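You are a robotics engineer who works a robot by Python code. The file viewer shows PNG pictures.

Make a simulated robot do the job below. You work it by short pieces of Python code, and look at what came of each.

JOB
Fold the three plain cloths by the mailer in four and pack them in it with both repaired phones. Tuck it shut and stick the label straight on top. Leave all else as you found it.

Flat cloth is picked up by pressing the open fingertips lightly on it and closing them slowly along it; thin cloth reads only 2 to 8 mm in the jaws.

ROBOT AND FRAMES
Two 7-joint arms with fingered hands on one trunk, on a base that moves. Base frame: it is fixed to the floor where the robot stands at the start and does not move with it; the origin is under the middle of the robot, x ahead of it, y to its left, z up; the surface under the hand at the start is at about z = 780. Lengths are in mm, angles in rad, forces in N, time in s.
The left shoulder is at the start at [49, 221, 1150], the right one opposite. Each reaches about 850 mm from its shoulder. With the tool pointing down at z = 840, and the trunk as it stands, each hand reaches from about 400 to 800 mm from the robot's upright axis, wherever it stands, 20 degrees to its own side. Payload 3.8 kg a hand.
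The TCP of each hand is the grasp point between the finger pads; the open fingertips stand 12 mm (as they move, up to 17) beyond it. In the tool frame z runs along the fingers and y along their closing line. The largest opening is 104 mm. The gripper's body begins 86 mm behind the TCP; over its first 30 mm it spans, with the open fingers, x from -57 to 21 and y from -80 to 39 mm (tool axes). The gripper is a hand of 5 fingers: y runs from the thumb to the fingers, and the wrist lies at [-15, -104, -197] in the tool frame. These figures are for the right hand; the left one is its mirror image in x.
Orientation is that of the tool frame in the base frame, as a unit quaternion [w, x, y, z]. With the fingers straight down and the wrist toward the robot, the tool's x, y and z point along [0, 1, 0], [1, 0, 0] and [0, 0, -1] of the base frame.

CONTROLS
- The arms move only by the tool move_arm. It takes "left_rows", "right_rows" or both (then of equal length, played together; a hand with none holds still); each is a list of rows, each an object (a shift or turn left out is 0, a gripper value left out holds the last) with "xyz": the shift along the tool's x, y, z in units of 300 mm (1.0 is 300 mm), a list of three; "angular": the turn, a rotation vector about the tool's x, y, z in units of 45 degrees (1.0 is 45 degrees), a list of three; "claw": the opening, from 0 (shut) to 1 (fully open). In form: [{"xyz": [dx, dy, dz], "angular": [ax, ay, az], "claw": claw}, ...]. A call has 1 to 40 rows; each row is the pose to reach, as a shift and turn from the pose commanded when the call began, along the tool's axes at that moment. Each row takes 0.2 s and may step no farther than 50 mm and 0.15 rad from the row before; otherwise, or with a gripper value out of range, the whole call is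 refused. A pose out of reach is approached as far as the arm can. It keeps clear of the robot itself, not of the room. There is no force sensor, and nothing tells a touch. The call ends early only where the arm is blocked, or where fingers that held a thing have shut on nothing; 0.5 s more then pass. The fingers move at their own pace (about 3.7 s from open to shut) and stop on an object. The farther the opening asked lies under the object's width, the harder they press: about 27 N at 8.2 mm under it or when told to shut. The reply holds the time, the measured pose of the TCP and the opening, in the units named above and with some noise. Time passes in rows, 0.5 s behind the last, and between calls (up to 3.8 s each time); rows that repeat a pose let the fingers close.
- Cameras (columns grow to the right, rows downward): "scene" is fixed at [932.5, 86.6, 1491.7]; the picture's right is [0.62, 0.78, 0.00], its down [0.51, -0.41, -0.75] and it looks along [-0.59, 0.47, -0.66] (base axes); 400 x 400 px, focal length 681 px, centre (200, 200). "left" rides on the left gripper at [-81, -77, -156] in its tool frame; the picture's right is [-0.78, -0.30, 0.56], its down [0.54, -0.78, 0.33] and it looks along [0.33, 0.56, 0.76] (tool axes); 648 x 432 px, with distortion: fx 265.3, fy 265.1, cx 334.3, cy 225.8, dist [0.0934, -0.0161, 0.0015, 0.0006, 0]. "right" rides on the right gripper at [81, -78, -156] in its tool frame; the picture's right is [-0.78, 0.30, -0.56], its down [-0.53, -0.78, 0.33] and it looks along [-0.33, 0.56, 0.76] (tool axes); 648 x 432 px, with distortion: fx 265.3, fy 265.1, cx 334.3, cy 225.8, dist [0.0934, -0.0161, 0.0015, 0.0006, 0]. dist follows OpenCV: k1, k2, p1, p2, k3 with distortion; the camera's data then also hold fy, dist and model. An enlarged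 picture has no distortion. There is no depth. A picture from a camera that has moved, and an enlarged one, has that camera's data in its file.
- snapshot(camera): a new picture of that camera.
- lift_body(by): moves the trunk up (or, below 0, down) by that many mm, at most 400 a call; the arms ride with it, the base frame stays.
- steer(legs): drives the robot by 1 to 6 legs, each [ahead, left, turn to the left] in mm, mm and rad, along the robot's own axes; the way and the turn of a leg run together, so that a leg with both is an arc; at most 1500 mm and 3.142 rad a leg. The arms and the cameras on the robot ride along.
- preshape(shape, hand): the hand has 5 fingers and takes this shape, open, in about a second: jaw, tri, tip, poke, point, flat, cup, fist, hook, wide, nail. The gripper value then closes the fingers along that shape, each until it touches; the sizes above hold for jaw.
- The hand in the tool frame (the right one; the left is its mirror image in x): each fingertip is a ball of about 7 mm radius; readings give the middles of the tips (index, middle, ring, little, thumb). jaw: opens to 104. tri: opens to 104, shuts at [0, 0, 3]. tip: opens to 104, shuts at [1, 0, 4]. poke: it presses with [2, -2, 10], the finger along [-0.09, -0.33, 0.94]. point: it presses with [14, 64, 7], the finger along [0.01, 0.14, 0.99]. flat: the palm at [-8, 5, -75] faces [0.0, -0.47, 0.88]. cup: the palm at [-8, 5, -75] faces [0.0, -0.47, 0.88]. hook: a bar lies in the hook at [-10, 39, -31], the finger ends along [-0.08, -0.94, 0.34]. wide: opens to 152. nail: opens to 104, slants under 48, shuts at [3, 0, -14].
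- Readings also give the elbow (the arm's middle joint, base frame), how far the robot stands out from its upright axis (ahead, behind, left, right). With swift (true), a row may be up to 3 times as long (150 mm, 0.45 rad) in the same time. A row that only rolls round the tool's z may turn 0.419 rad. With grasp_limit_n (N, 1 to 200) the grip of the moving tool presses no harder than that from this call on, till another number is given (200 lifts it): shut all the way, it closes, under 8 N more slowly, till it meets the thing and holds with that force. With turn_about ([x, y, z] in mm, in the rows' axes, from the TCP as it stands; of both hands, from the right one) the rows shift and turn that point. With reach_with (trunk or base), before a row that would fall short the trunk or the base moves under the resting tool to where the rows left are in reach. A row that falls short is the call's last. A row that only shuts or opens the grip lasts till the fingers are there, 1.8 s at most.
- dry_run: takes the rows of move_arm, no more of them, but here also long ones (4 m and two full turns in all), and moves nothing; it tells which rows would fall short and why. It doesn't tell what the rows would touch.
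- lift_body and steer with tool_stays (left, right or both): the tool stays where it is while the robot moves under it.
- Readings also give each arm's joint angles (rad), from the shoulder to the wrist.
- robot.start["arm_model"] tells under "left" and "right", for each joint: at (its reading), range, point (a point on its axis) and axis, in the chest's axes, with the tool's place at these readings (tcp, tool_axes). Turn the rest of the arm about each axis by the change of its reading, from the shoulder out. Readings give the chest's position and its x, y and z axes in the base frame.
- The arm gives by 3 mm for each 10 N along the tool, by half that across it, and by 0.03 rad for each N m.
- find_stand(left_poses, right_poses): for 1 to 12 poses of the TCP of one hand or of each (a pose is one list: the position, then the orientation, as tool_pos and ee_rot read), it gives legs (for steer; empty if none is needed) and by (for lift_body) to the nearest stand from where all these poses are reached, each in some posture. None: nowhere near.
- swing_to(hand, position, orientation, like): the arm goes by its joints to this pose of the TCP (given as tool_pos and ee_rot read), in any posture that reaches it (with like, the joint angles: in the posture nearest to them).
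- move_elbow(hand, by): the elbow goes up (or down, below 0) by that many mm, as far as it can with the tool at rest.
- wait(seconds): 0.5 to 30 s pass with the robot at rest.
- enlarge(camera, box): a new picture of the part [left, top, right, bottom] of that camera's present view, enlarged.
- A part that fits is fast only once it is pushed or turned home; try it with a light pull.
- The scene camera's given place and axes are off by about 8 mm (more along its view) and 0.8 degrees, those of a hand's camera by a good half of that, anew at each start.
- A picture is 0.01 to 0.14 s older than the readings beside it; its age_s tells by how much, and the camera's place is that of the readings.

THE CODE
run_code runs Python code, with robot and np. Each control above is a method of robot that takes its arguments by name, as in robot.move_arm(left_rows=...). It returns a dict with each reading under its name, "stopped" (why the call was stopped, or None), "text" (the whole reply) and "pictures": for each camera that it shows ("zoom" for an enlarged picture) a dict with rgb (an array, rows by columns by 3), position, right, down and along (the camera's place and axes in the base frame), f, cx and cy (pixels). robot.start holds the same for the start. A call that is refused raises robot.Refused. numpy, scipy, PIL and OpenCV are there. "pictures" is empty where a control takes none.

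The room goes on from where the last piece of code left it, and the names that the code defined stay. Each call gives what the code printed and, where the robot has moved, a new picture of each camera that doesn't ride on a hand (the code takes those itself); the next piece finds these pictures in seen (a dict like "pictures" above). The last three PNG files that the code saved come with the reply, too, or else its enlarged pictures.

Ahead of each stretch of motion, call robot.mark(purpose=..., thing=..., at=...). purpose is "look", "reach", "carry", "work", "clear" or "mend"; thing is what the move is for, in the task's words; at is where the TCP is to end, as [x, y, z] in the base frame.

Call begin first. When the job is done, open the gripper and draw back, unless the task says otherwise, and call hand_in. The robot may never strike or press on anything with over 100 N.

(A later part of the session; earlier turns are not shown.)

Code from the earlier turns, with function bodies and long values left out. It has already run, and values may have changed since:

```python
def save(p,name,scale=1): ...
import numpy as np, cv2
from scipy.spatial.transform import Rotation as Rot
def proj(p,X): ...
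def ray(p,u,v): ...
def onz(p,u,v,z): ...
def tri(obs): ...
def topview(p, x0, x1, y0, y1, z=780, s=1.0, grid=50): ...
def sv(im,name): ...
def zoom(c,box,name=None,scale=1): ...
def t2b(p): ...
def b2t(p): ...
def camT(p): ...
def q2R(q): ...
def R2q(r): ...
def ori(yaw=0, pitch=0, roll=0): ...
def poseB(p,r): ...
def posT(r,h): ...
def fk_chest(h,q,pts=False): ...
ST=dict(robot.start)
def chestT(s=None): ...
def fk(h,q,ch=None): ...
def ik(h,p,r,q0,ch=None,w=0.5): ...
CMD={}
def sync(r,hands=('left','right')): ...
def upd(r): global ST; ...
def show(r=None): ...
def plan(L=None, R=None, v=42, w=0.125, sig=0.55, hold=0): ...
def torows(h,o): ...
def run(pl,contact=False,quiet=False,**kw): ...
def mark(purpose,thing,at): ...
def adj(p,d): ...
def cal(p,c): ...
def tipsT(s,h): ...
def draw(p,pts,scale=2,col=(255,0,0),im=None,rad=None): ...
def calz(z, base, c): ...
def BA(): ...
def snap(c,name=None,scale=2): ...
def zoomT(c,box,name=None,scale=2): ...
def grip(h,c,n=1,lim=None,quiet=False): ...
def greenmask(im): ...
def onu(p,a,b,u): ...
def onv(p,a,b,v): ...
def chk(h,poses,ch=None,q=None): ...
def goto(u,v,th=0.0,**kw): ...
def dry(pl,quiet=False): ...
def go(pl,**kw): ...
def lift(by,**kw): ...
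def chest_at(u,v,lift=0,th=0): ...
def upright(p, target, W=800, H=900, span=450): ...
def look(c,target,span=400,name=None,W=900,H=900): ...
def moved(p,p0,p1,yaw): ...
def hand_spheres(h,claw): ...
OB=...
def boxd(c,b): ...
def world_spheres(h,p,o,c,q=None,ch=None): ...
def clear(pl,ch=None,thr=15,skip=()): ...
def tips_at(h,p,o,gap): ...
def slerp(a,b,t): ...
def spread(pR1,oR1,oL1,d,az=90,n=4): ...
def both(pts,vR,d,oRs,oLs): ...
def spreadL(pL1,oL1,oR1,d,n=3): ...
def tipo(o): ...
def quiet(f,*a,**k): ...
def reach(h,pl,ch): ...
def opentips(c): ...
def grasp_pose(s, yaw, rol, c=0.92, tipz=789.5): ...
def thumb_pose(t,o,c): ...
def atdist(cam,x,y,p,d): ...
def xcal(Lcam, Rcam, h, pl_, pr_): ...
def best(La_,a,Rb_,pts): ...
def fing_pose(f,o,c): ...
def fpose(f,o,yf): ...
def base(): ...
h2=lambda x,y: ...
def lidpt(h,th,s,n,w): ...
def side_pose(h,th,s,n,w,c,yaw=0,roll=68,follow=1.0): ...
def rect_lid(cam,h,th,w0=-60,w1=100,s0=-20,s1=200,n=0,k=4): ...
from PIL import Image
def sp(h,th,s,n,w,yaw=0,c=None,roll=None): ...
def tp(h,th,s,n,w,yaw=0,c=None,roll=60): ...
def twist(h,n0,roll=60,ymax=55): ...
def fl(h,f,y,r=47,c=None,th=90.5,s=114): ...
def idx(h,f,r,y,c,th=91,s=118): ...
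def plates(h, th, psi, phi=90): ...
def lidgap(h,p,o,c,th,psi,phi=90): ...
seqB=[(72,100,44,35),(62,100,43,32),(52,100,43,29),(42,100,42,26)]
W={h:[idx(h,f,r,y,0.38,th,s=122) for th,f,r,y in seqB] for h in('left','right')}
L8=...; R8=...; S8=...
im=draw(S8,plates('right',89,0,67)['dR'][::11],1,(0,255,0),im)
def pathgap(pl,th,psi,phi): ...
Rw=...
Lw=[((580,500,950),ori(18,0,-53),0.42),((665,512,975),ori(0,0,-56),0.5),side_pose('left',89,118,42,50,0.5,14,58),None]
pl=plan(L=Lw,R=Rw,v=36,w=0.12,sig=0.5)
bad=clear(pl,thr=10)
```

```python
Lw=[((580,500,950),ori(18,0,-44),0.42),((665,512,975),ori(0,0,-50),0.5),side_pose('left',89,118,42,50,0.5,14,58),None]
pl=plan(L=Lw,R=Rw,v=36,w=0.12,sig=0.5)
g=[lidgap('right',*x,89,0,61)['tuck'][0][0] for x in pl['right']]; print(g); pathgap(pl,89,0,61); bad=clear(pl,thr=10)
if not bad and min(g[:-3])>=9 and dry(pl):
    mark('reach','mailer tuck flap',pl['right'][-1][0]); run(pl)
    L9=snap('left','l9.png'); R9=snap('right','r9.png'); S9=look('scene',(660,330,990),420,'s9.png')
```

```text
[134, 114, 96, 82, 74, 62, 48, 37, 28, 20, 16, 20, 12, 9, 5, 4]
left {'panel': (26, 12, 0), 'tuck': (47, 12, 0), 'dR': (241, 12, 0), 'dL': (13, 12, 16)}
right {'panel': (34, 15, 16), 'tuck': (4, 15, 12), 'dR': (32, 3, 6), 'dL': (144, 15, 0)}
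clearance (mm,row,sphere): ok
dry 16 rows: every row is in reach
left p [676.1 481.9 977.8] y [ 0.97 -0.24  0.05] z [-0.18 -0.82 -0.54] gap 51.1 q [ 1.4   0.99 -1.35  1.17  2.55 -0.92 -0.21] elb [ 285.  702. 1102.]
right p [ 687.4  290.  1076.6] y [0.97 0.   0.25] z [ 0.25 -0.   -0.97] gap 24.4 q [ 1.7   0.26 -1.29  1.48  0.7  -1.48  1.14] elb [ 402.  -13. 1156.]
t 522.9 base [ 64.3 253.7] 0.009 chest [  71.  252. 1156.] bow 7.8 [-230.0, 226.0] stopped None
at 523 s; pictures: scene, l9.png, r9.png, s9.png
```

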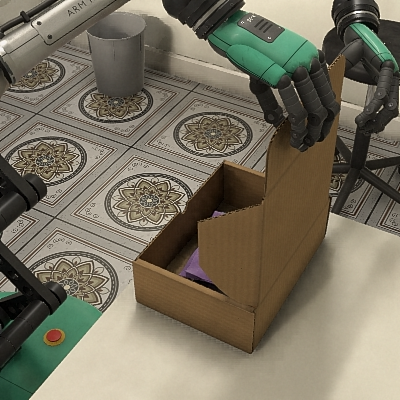

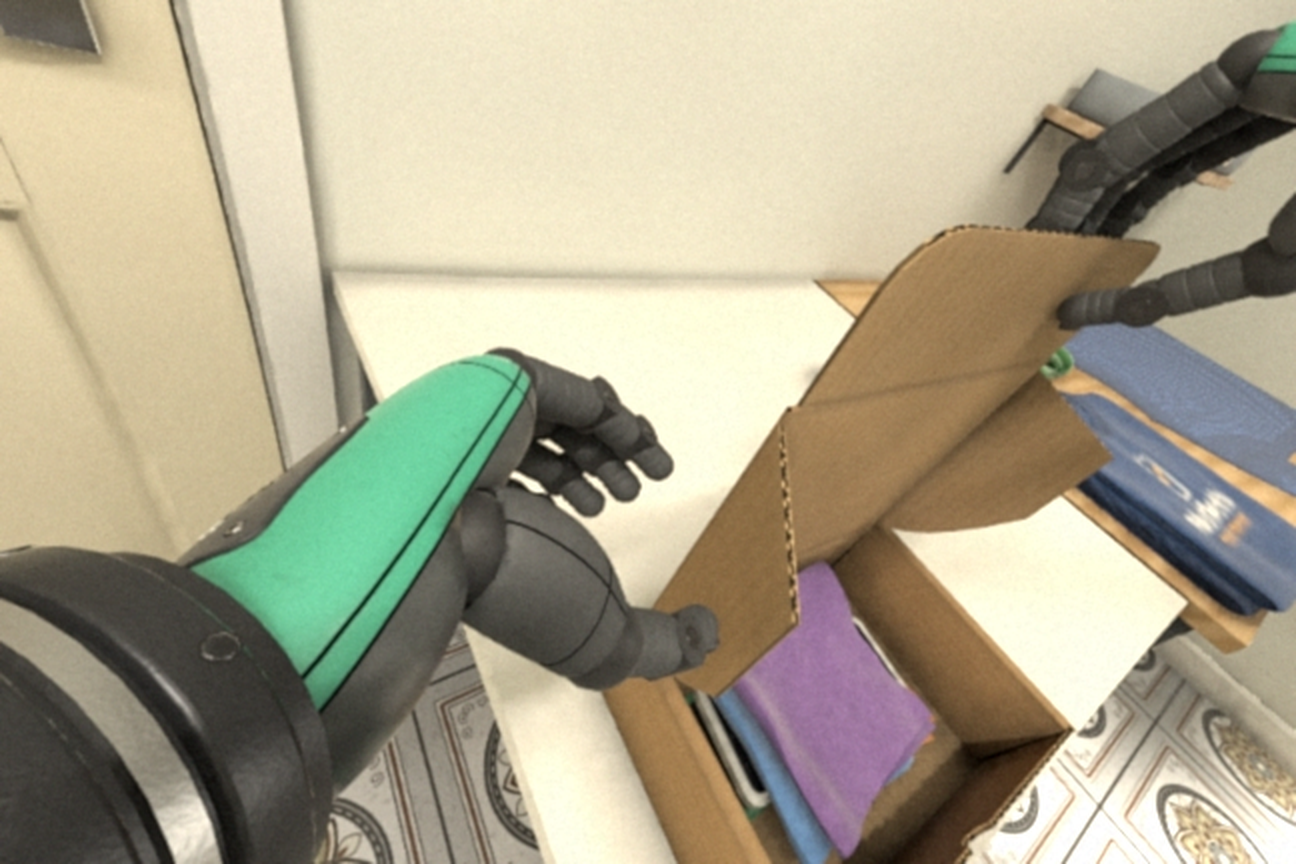

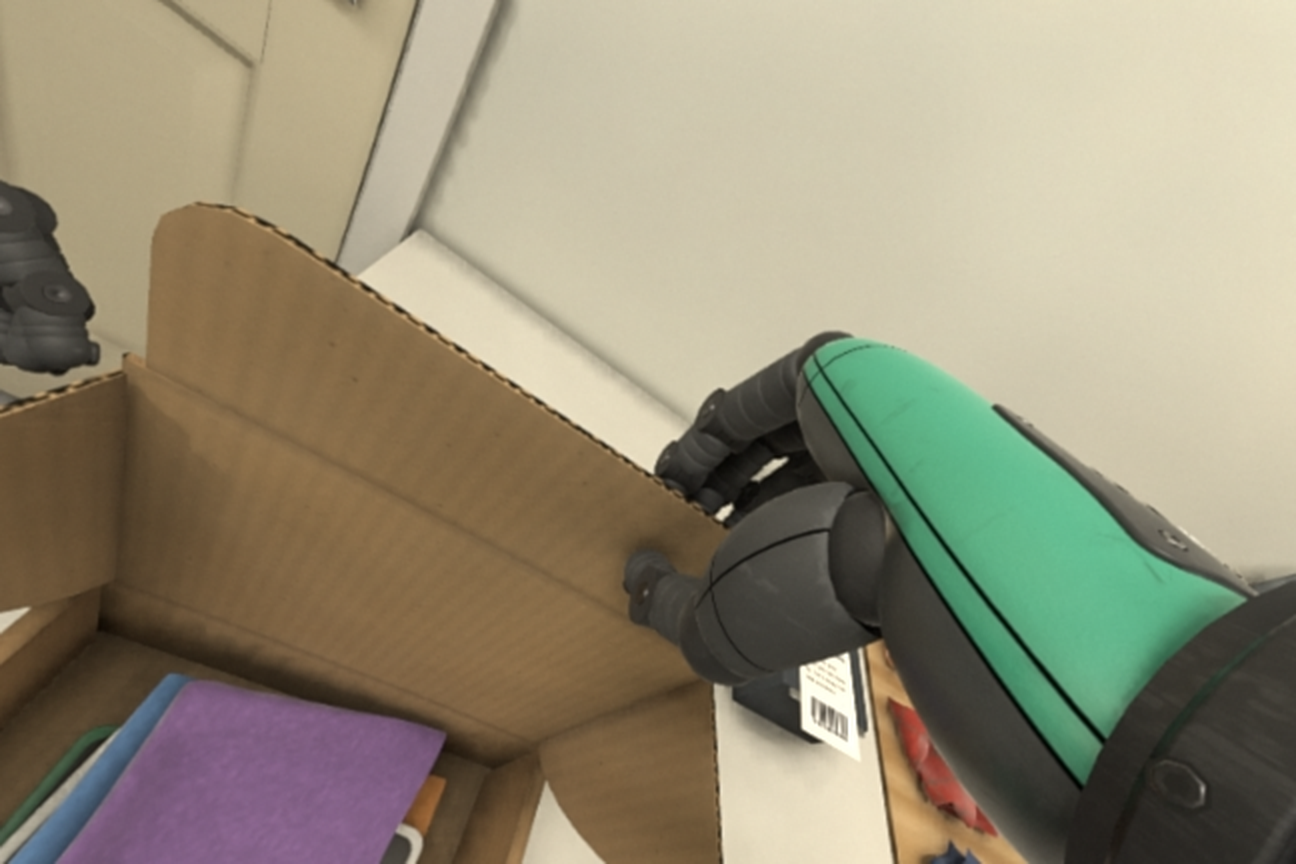

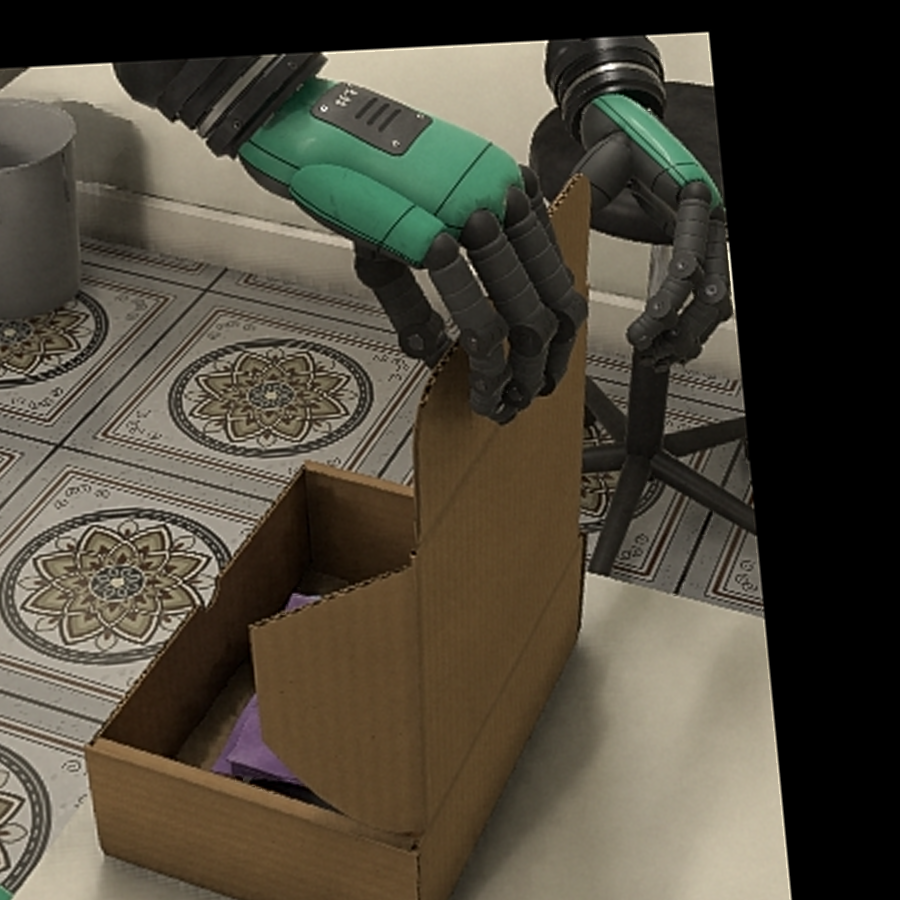

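```python
def tk(psi,r,out=0,th=89,h='right',v=290):
    C=lidpt(h,th,166.5,0,0); a=np.radians(th-psi)
    p=C+r*np.array([-np.cos(a),0,np.sin(a)])+out*np.array([np.sin(a),0,np.cos(a)]); p[1]=v; return p
def tpin(psi,pitch,r=46): 
    o=ori(0,pitch,0); return (tk(psi,r)-o.apply([0,0,3]),o,0.0)
print(tpin(0,14)[0],CMD['right'][0])
mark('work','mailer tuck flap',tpin(82,60)[0])
grip('right',0.0,1,20)
pl=plan(R=[tpin(20,30),tpin(42,46),tpin(63,55,45.5),tpin(82,60,45)],v=10,w=0.08,sig=0.5)
print(len(pl['right'])); bad=clear(pl,thr=10)
if not bad and dry(pl):
    run(pl,contact=True); print(ST['right_fingertips'])
    L10=snap('left','l10.png'); R10=snap('right','r10.png'); S10=look('scene',(660,330,990),420,'s10.png')
```

```text
[ 687.07  290.   1076.38] [ 687.22  290.02 1076.8 ]
right gap 5.2 dp [ 0.3  0.2 -0.2] [[6.3, 5.5, 0.9], [-12.2, 4.5, 3.7], [-26.4, 6.0, 0.4], [-42.6, 8.0, -11.7], [0.8, -7.5, 0.6]] t 524.9 None
12
clearance (mm,row,sphere): ok
dry 12 rows: every row is in reach
right off by [-3.7  3.2  8.4] 0.02
left p [674.6 482.4 978. ] y [ 0.97 -0.24  0.05] z [-0.18 -0.82 -0.54] gap 51.1 q [ 1.4   0.99 -1.35  1.18  2.55 -0.92 -0.21] elb [ 285.  702. 1102.]
right p [ 637.7  293.2 1042.9] y [0.49 0.01 0.87] z [ 0.87  0.01 -0.49] gap 4.8 q [ 1.55  0.38 -1.73  1.93 -0.35 -1.59  1.71] elb [ 390.  -49. 1102.]
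t 527.8 base [ 64.4 253.8] 0.009 chest [  70.  252. 1157.] bow 7.7 [-230.0, 226.0] stopped None
[[5.3, 11.5, 3.1], [-11.6, 10.6, 5.8], [-27.8, 8.2, 0.7], [-43.0, 7.9, -12.8], [2.6, -1.4, -0.3]]
at 528 s; pictures: scene, l10.png, r10.png, s10.png
```

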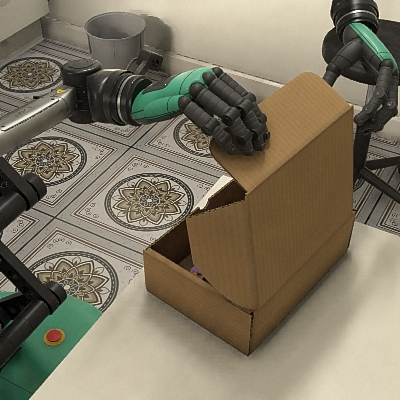

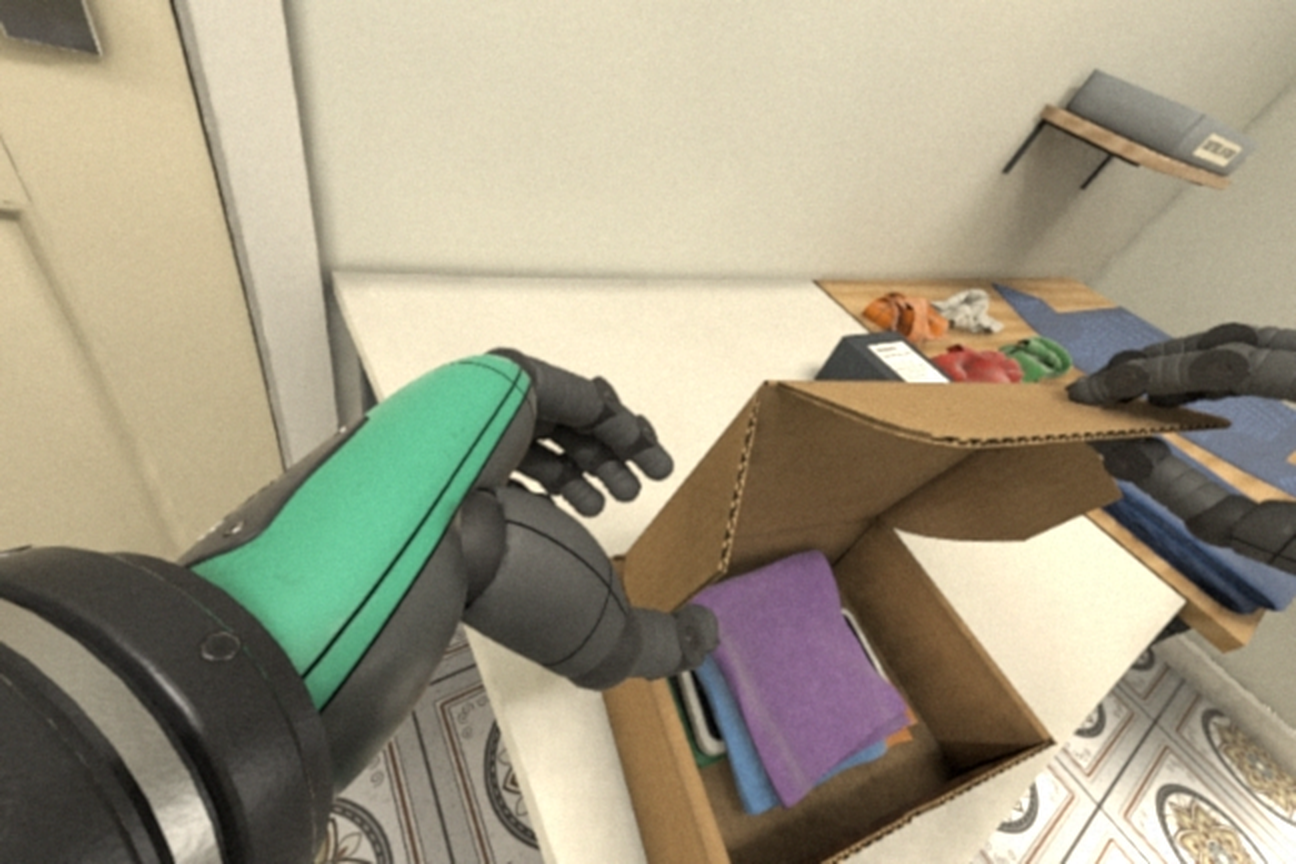

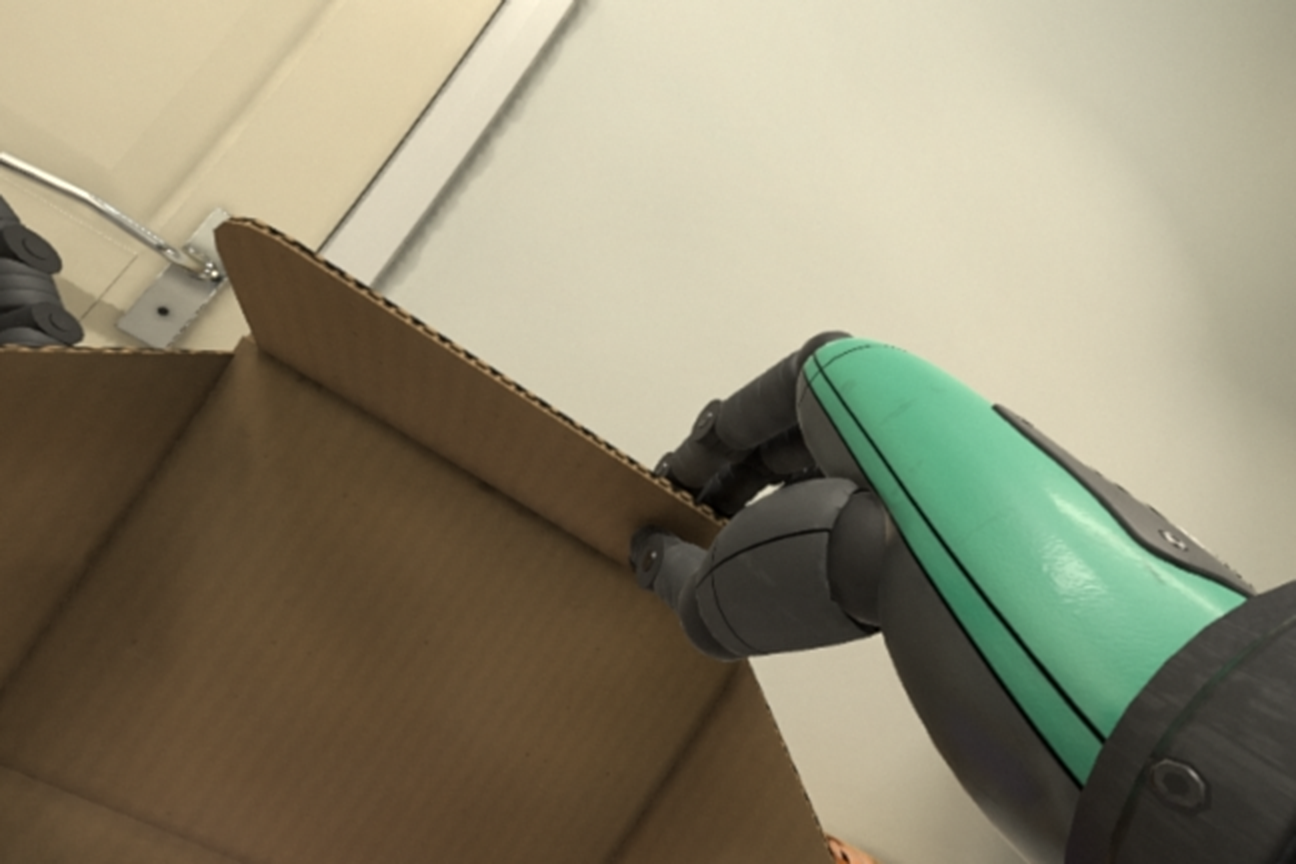

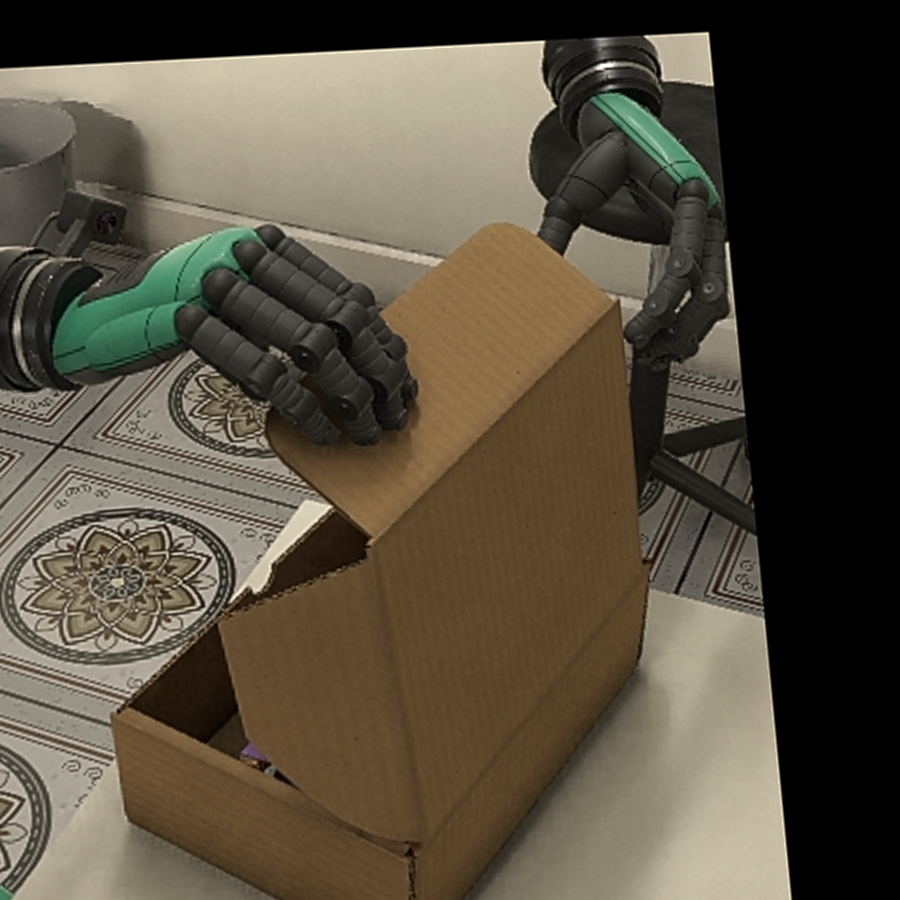

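```python
print('crease R',tri([(S10,371,543),(L10,1068/2,383/2)]) if False else onz(S10,371,543,1025),'crease L',tri([(S10,618,300),(L10,768/2,381/2)]),tri([(S10,618,300),(R10,244/2,337/2)]))
print('P1',tri([(S10,219,621),(L10,1122/2,494/2)]))
print('corners',onz(S10,113,716,857),onz(S10,413,852,857),onz(S10,650,562,857),'L',onz(L10,1052/2,742/2,857),onz(L10,893/2,527/2,857),onz(L10,613/2,558/2,857))
print('before',onz(S9,88,745,857),onz(S9,415,850,857),onz(S9,583,535,857),'L',onz(L9,1070/2,731/2,857),onz(L9,895/2,530/2,857))
Image.fromarray(np.hstack([topview(L10,480,760,160,480,857,2),topview(S10,480,760,160,480,857,2)])).save('t.png')
a=look('left',(660,330,1030),260,'a.png'); b=look('scene',(610,330,860),400,'b.png')
print(np.round(tipsT(ST,'right'),1))
```

```text
crease R [ 668.22  217.49 1025.  ] crease L (array([ 707.76,  430.96, 1022.78]), array([2.1, 2.1])) (array([ 708.24,  438.36, 1024.7 ]), array([4.81, 4.81]))
P1 (array([607.41, 191.47, 985.69]), array([1.74, 1.74]))
corners [519.26 231.92 857.  ] [689.18 205.03 857.  ] [736.13 437.46 857.  ] L [515.92 226.21 857.  ] [673.44 194.97 857.  ] [729.53 436.19 857.  ]
before [517.52 210.58 857.  ] [689.61 206.43 857.  ] [695.12 446.42 857.  ] L [514.48 204.77 857.  ] [672.23 196.45 857.  ]
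[[ 645.9  298.6 1051.4]
 [ 648.   281.7 1049.4]
 [ 642.6  265.5 1049.9]
 [ 630.9  250.2 1056.4]
 [ 636.7  295.8 1041.8]]
at 528 s; pictures: t.png, a.png, b.png
```

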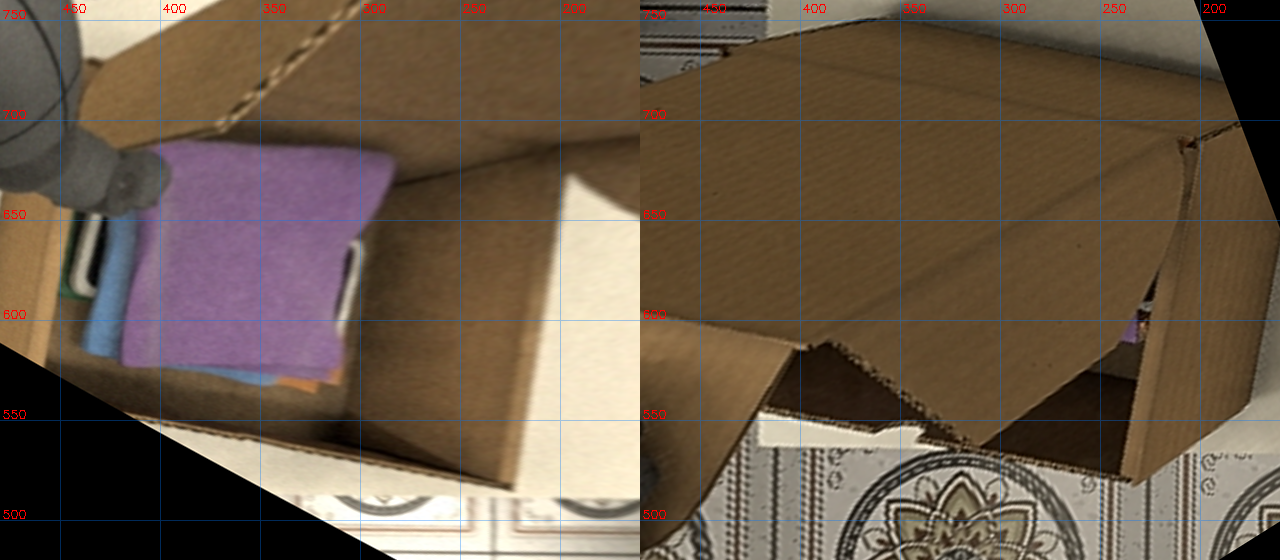

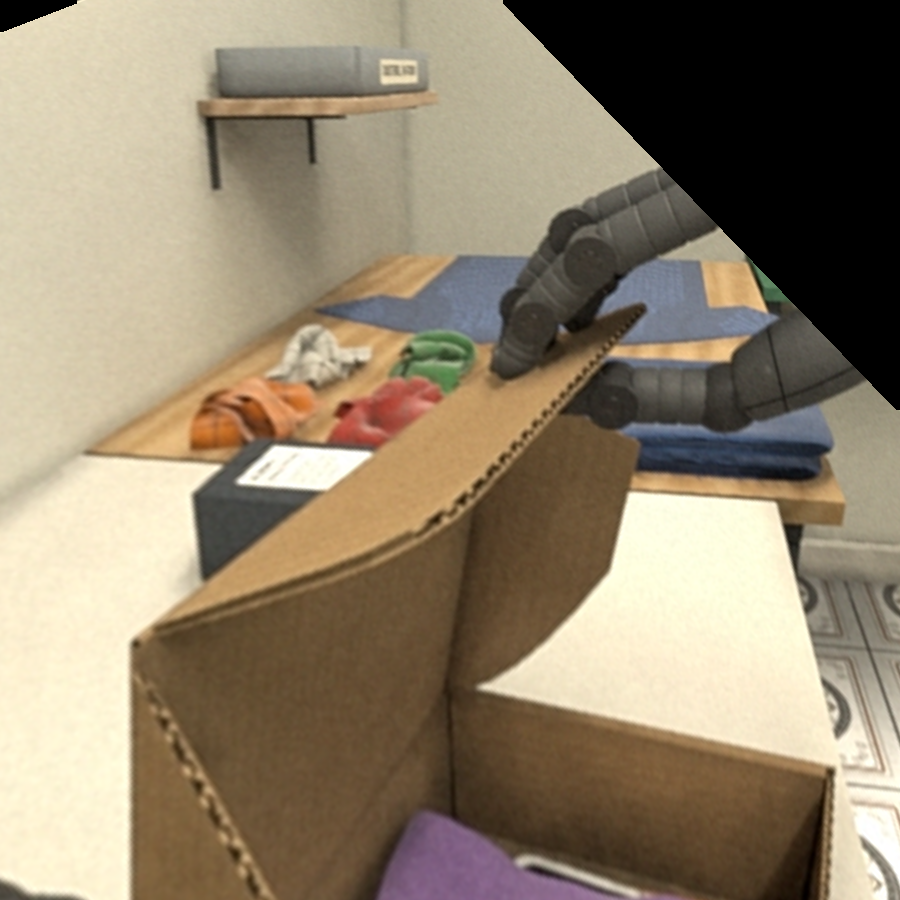

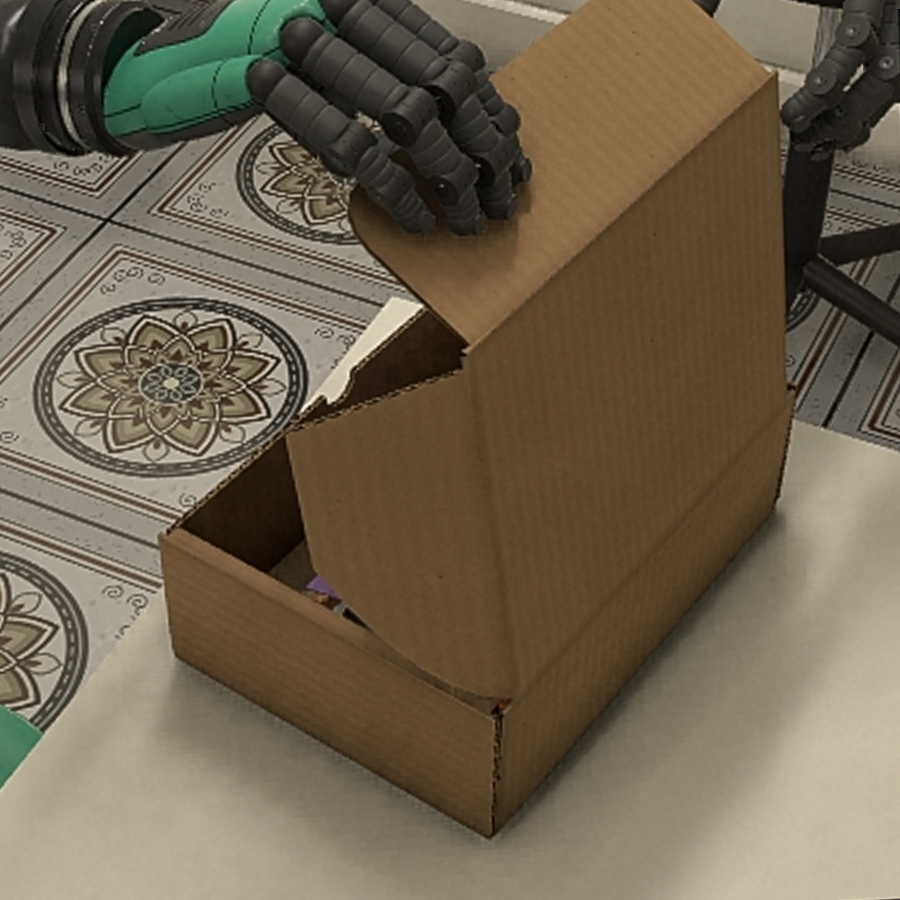

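```python
for nm,c,pts in(('before',S8,[(155,753),(498,887),(699,541)]),('now',b,[(175,655),(491,836),(776,510)])):
    P=np.array([onz(c,*x,779) for x in pts]); d1=P[1]-P[0]; d2=P[2]-P[1]
    print(nm,np.round(P,1).tolist(),np.degrees(np.arctan2(d1[1],d1[0])).round(1),np.degrees(np.arctan2(-d2[0],d2[1])).round(1),np.linalg.norm(d1).round(1),np.linalg.norm(d2).round(1))
P=np.array([onz(b,*x,857) for x in [(160,538),(498,712),(797,387)]]); print(P.round(1))
c=look('scene',(700,330,800),330,'c.png'); d=look('right',(690,330,900),330,'d.png')
```

```text
before [[517.5, 208.3, 779.0], [689.9, 205.4, 779.0], [696.9, 444.7, 779.0]] -0.9 -1.7 172.4 239.4
now [[517.3, 232.9, 779.0], [688.1, 201.0, 779.0], [735.8, 436.2, 779.0]] -10.6 -11.5 173.8 239.9
[[519.1 231.2 857. ]
 [688.8 203.6 857. ]
 [736.4 438.5 857. ]]
at 528 s; pictures: c.png, d.png
```

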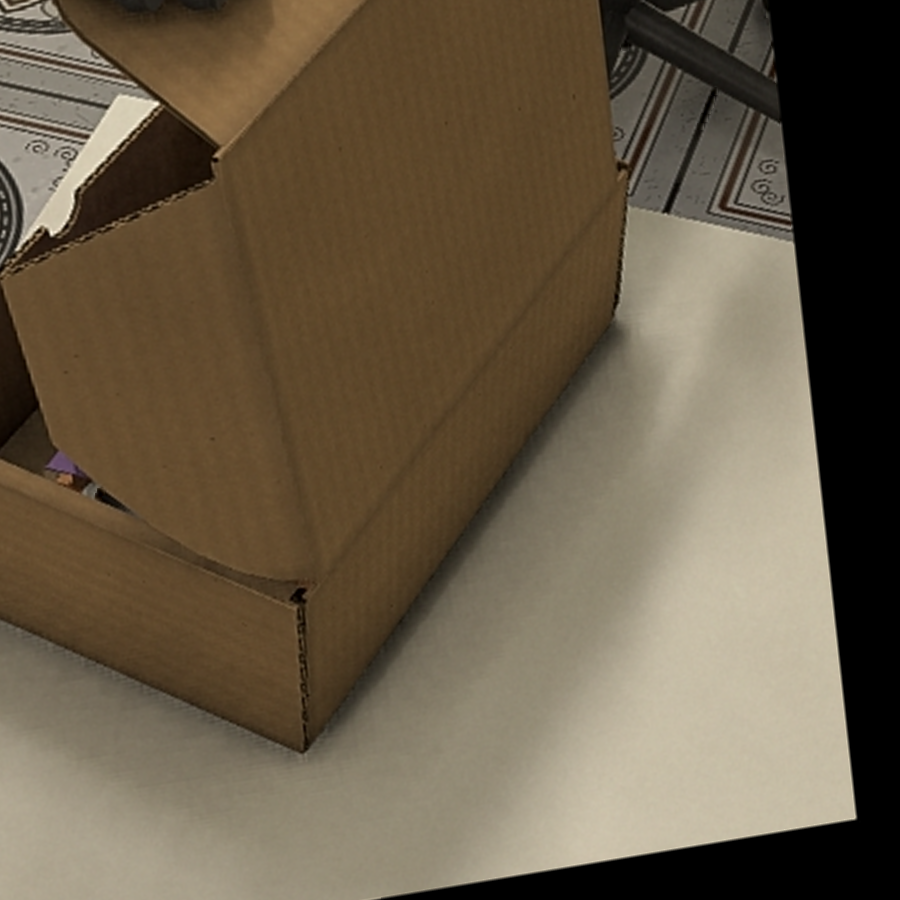

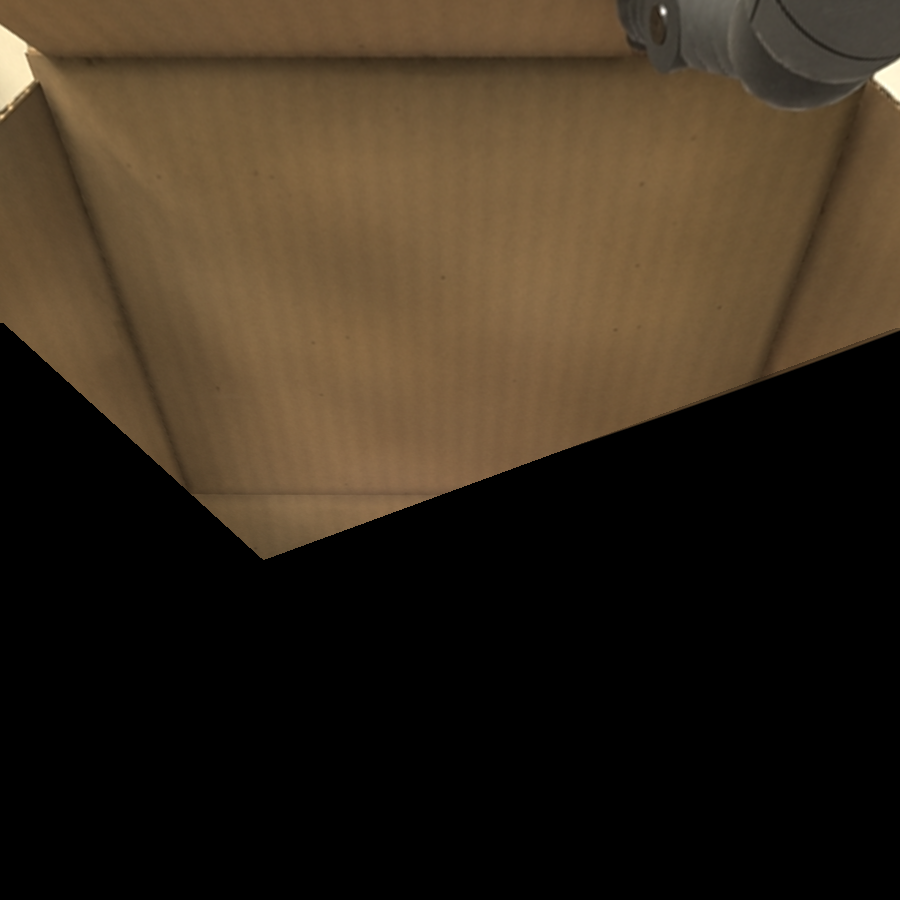

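```python
BX={'b':-9.8,'P0':np.array([689.9,205.4,0]),'P1':np.array([688.1,201.5,0])}
def RB(): return Rot.from_euler('z',BX['b'],degrees=True)
def bxp(p): return RB().apply(np.array(p,float)-BX['P0'])+BX['P1']
def bxi(p): return RB().inv().apply(np.array(p,float)-BX['P1'])+BX['P0']
def bx(x): return (bxp(x[0]),RB()*x[1])+tuple(x[2:])
def unbx(x): return (bxi(x[0]),RB().inv()*x[1])+tuple(x[2:])
WALLS={k:OB.pop(k) for k in('wallR','wallL','wallF','wallB')}
def pathgap(pl,th,psi,phi):
    out={}
    for h in pl:
        b={}; n=len(pl[h])
        for i,x in enumerate(pl[h]):
            f=lambda a: a if np.ndim(a)==0 else np.interp(i/max(n-1,1),np.linspace(0,1,len(a)),a)
            y=unbx(x); g={k:v[0] for k,v in lidgap(h,*y,f(th),f(psi),f(phi)).items()}
            C,Rr=world_spheres(h,*y)
            for k,bb in WALLS.items():
                d=boxd(C,bb)-Rr; g[k]=(int(round(d.min())),int(d.argmin()))
            for k,v in g.items():
                if v[0]<b.get(k,(1e9,))[0]: b[k]=(v[0],i,v[1])
        out[h]=b; print(h,{k:v for k,v in b.items() if v[0]<40})
    return out
p0=CMD['right'][0]; du=RB().apply([1,0,0])
Rw=[(p0+28*du+[0,0,1.0],ori(-2,60,0),0.0),(p0+57*du+[0,0,-2],ori(-4,63,0),0.0)]
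Lw=[bx(side_pose('left',92,118,40,66,0.5,10,58,0)),bx(side_pose('left',96,118,42,62,0.5,12,58,0))]
pl=plan(L=Lw,R=Rw,v=10,w=0.08,sig=0.5)
print(p0,len(pl['left'])); pathgap(pl,[82,103],[55,82],61); bad=clear(pl,thr=10); print(dry(pl)); chk('left',[pl['left'][-1][:2]])
```

```text
[ 641.33  290.   1034.46] 11
left {'panel': (22, 0, 0), 'dL': (6, 0, 16)}
right {'panel': (23, 0, 4), 'tuck': (-9, 1, 12), 'dR': (39, 9, 12)}
clearance (mm,row,sphere): ok
dry 11 rows: left hand would fall short: row 7, 8, 9, 10, 11 (row 7: the arm is stretched; short by 4.0 mm and 0.0 rad; the last pose is in reach with the trunk moved by -50.0 mm; with reach_with the robot looks for a place from which the rows are in reach)
False
left [738. 487. 980.] err 8.1 0.045 q [ 1.55  0.43 -1.3   0.19  2.49 -1.4  -0.42] elb [ 381.  573. 1116.] wr [ 689.  684. 1075.]
at 528 s; pictures: scene
```

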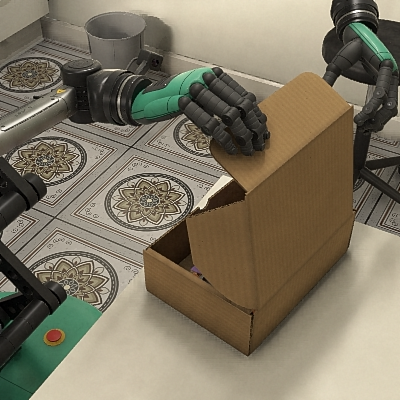

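```python
Lw=[bx(side_pose('left',85,118,42,66,0.5,4,58,0)),bx(side_pose('left',88,118,42,66,0.5,2,58,0))]
pl=plan(L=Lw,R=Rw,v=10,w=0.08,sig=0.5)
g=pathgap(pl,[82,103],[55,82],61); bad=clear(pl,thr=10); ok=dry(pl); chk('left',[pl['left'][-1][:2]])
if ok and not bad and min(v[0] for v in g['left'].values())>=5:
    mark('work','mailer tuck flap',pl['right'][-1][0]); run(pl,contact=True); print(ST['right_fingertips'])
    L11=snap('left','l11.png'); R11=snap('right','r11.png'); S11=look('scene',(660,330,930),450,'s11.png')
```

```text
left {'panel': (23, 0, 0), 'dL': (7, 0, 16)}
right {'panel': (22, 0, 4), 'tuck': (-9, 0, 8), 'dR': (38, 7, 12)}
clearance (mm,row,sphere): ok
dry 9 rows: every row is in reach
left [723. 500. 975.] err 0.0 0.0 q [ 1.46  0.76 -1.36  0.76  2.54 -1.08 -0.23] elb [ 332.  657. 1103.] wr [ 657.  693. 1067.]
right off by [-2.   2.2  6.1] 0.016
left p [723.  499.4 975.1] y [ 0.98 -0.21  0.  ] z [-0.17 -0.83 -0.53] gap 51.1 q [ 1.42  0.76 -1.25  0.78  2.45 -1.09 -0.2 ] elb [ 331.  657. 1096.]
right p [ 695.5  282.5 1038.6] y [ 0.44 -0.02  0.9 ] z [ 0.89 -0.06 -0.44] gap 5.2 q [ 1.54  0.33 -1.73  1.7  -0.39 -1.51  1.76] elb [ 394.  -32. 1099.]
t 530.7 base [ 64.3 253.8] 0.009 chest [  70.  252. 1157.] bow 7.7 [-230.0, 226.0] stopped None
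[[5.9, 11.6, 2.9], [-10.8, 9.1, 5.4], [-27.3, 8.7, 1.2], [-41.9, 7.1, -12.0], [3.4, -2.1, 0.1]]
at 531 s; pictures: scene, l11.png, r11.png, s11.png
```

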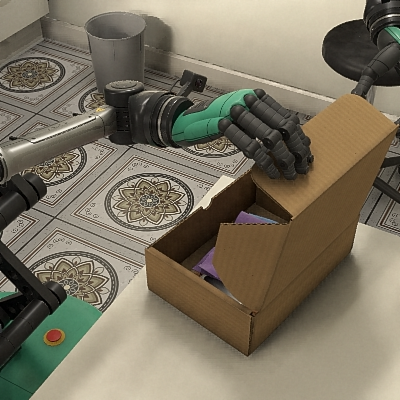

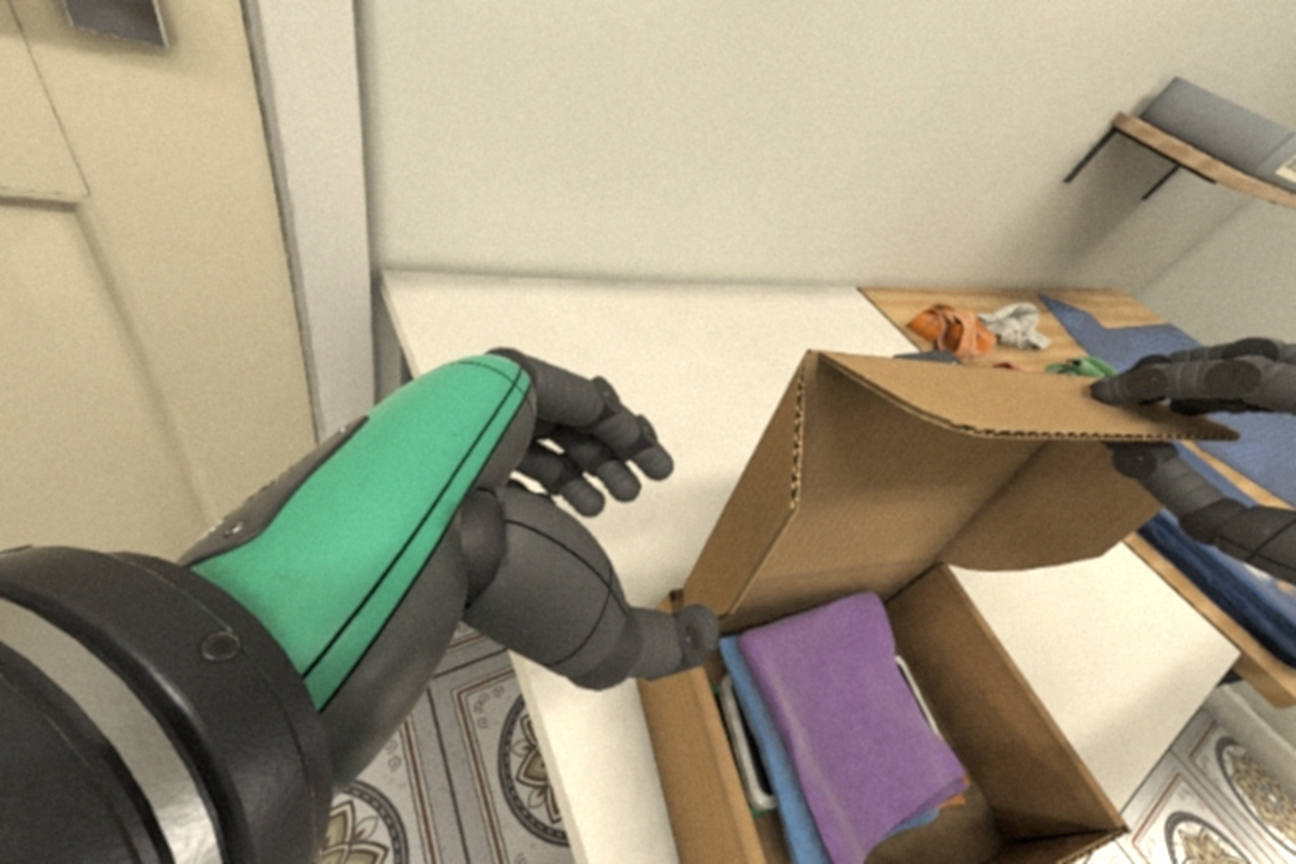

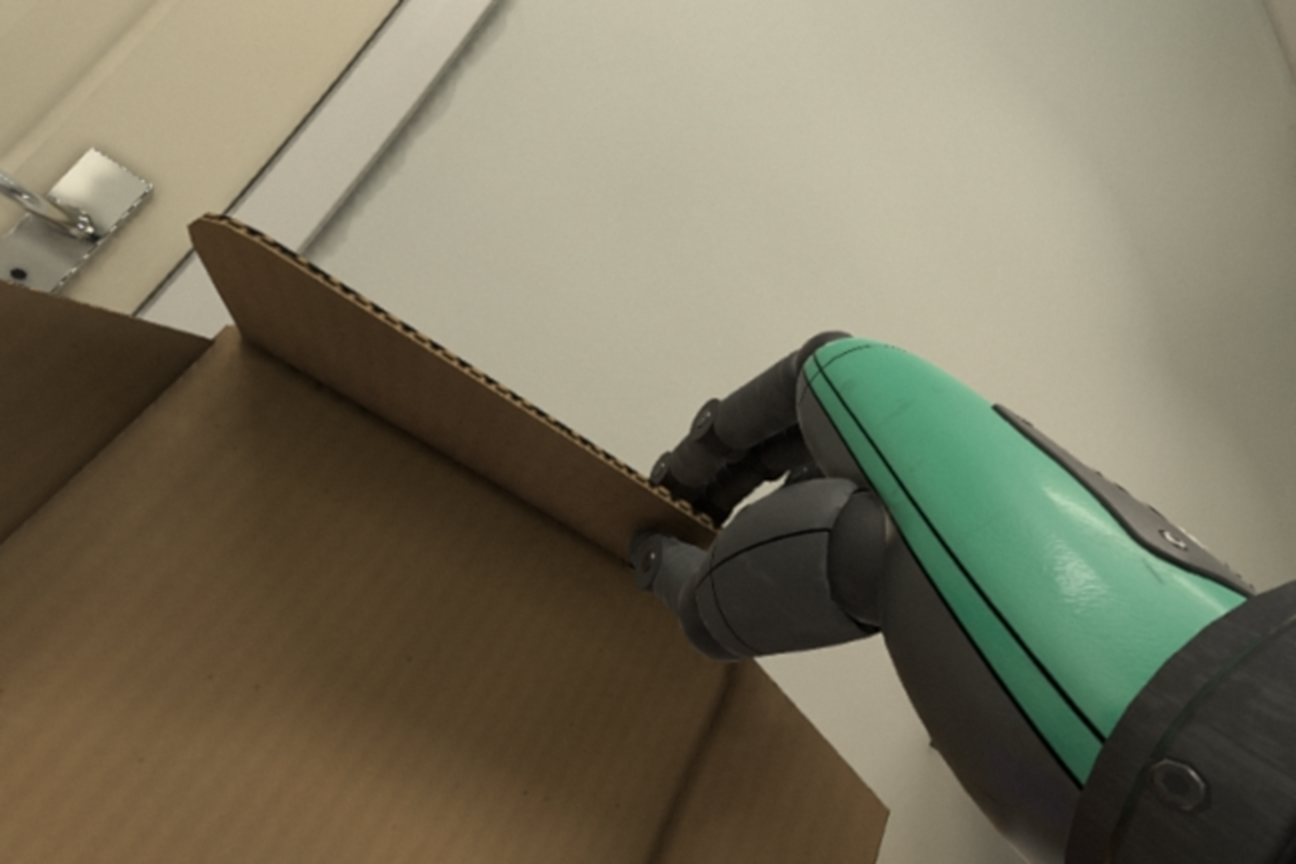

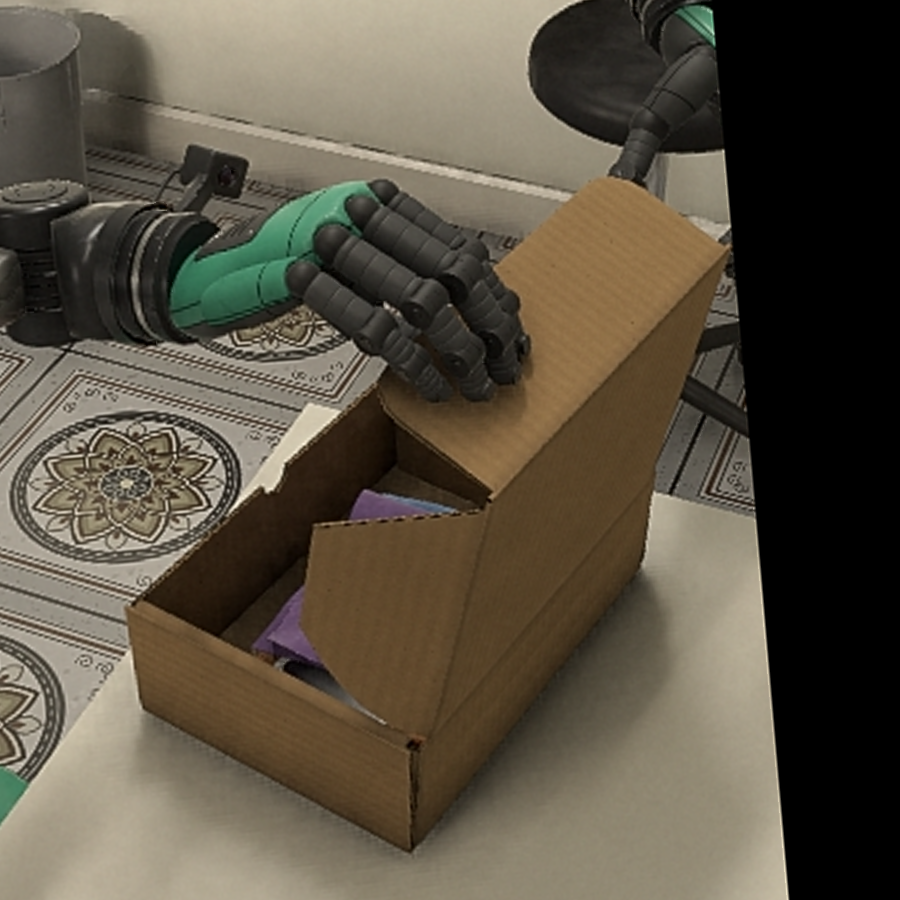

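```python
def boxpose(c,pts,old=np.array([[517.5,208.3],[689.9,205.4],[696.9,444.7]])):
    P=np.array([onz(c,*x,779)[:2] if x else [np.nan]*2 for x in pts]); m=np.isfinite(P[:,0]); A_=old[m]-old[m].mean(0); B_=P[m]-P[m].mean(0)
    an=np.arctan2((A_[:,0]*B_[:,1]-A_[:,1]*B_[:,0]).sum(),(A_*B_).sum())
    r={'b':float(np.degrees(an)),'P0':np.r_[old[m].mean(0),0],'P1':np.r_[P[m].mean(0),0]}
    print(np.round(P,1).tolist(),'yaw',round(r['b'],2),'back right ->',np.round(Rot.from_euler('z',an).apply([689.9,205.4,0]-r['P0'])+r['P1'],1)); return r
r_=boxpose(S11,[(142,708),(412,851),(641,566)])
BX.update(r_)
print('crease L',bxi(tri([(S11,729,247),(L11,809/2,351/2)])[0]),'crease R',bxi(onz(S11,494,498,1022)))
print(np.round([bxi(p) for p in tipsT(ST,'right')],1))
```

```text
[[517.7, 235.8], [688.6, 200.5], [739.9, 436.7]] yaw -10.66 back right -> [688.  201.5   0. ]
crease L [ 730.41  433.69 1021.66] crease R [ 725.36  218.28 1022.  ]
[[ 689.2  293.4 1047.7]
 [ 692.4  276.9 1044.4]
 [ 690.5  260.  1046.1]
 [ 679.9  244.  1050.6]
 [ 681.   289.7 1036.6]]
at 531 s; pictures: none, as the robot has not moved
```

```python
oT=CMD['right'][1]; vT=277
def tf(psi,r,c,give,th=102):
    t=bxp(tk(psi,r,7.5,th,'right',vT))-[0,0,give]
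    return (t-oT.apply([-11,7+52*c,4]),oT,c)
print(CMD['right'][0],tf(80,43,0,9)[0])
Rw=[tf(90,42,0.12,6)+(3,),tf(102,41,0.23,6)+(3,),tf(113,40,0.31,6)+(2,),tf(122,39,0.35,6)+(2,)]
print([np.round(x[0],1).tolist() for x in Rw])
pl=plan(R=Rw,v=10,w=0.08,sig=0.5)
g=pathgap(pl,102,[80,122],61); bad=clear(pl,thr=10); ok=dry(pl)
if ok and not bad:
    mark('work','mailer tuck flap',pl['right'][-1][0]); run(pl,contact=True); print(ST['right_fingertips'])
    L12=snap('left','l12.png'); R12=snap('right','r12.png'); S12=look('scene',(660,330,930),450,'s12.png')
```

```text
[ 697.5   280.3  1032.46] [ 694.45  283.42 1033.5 ]
[[689.2, 284.1, 1023.9], [685.2, 284.5, 1010.3], [683.6, 284.6, 998.8], [684.1, 284.4, 990.9]]
right {'panel': (27, 11, 4), 'tuck': (-9, 0, 8), 'dR': (35, 10, 12)}
clearance (mm,row,sphere): ok
dry 12 rows: every row is in reach
right off by [-1.6  0.4  5.3] 0.013
left p [723.4 499.2 975.3] y [ 0.98 -0.21  0.  ] z [-0.17 -0.83 -0.53] gap 51.1 q [ 1.42  0.76 -1.25  0.77  2.45 -1.09 -0.2 ] elb [ 332.  655. 1096.]
right p [682.5 284.8 996.2] y [ 0.44 -0.03  0.9 ] z [ 0.89 -0.06 -0.44] gap 41.8 q [ 1.47  0.3  -1.78  1.67 -0.46 -1.56  1.83] elb [ 391.  -25. 1078.]
t 533.5 base [ 64.3 253.7] 0.009 chest [  70.  252. 1158.] bow 7.7 [-230.0, 226.0] stopped None
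[[5.6, 32.4, 3.2], [-11.0, 35.9, 4.5], [-27.3, 30.9, -0.5], [-42.1, 27.2, -11.9], [1.2, -17.7, 2.5]]
at 534 s; pictures: scene, l12.png, r12.png, s12.png
```

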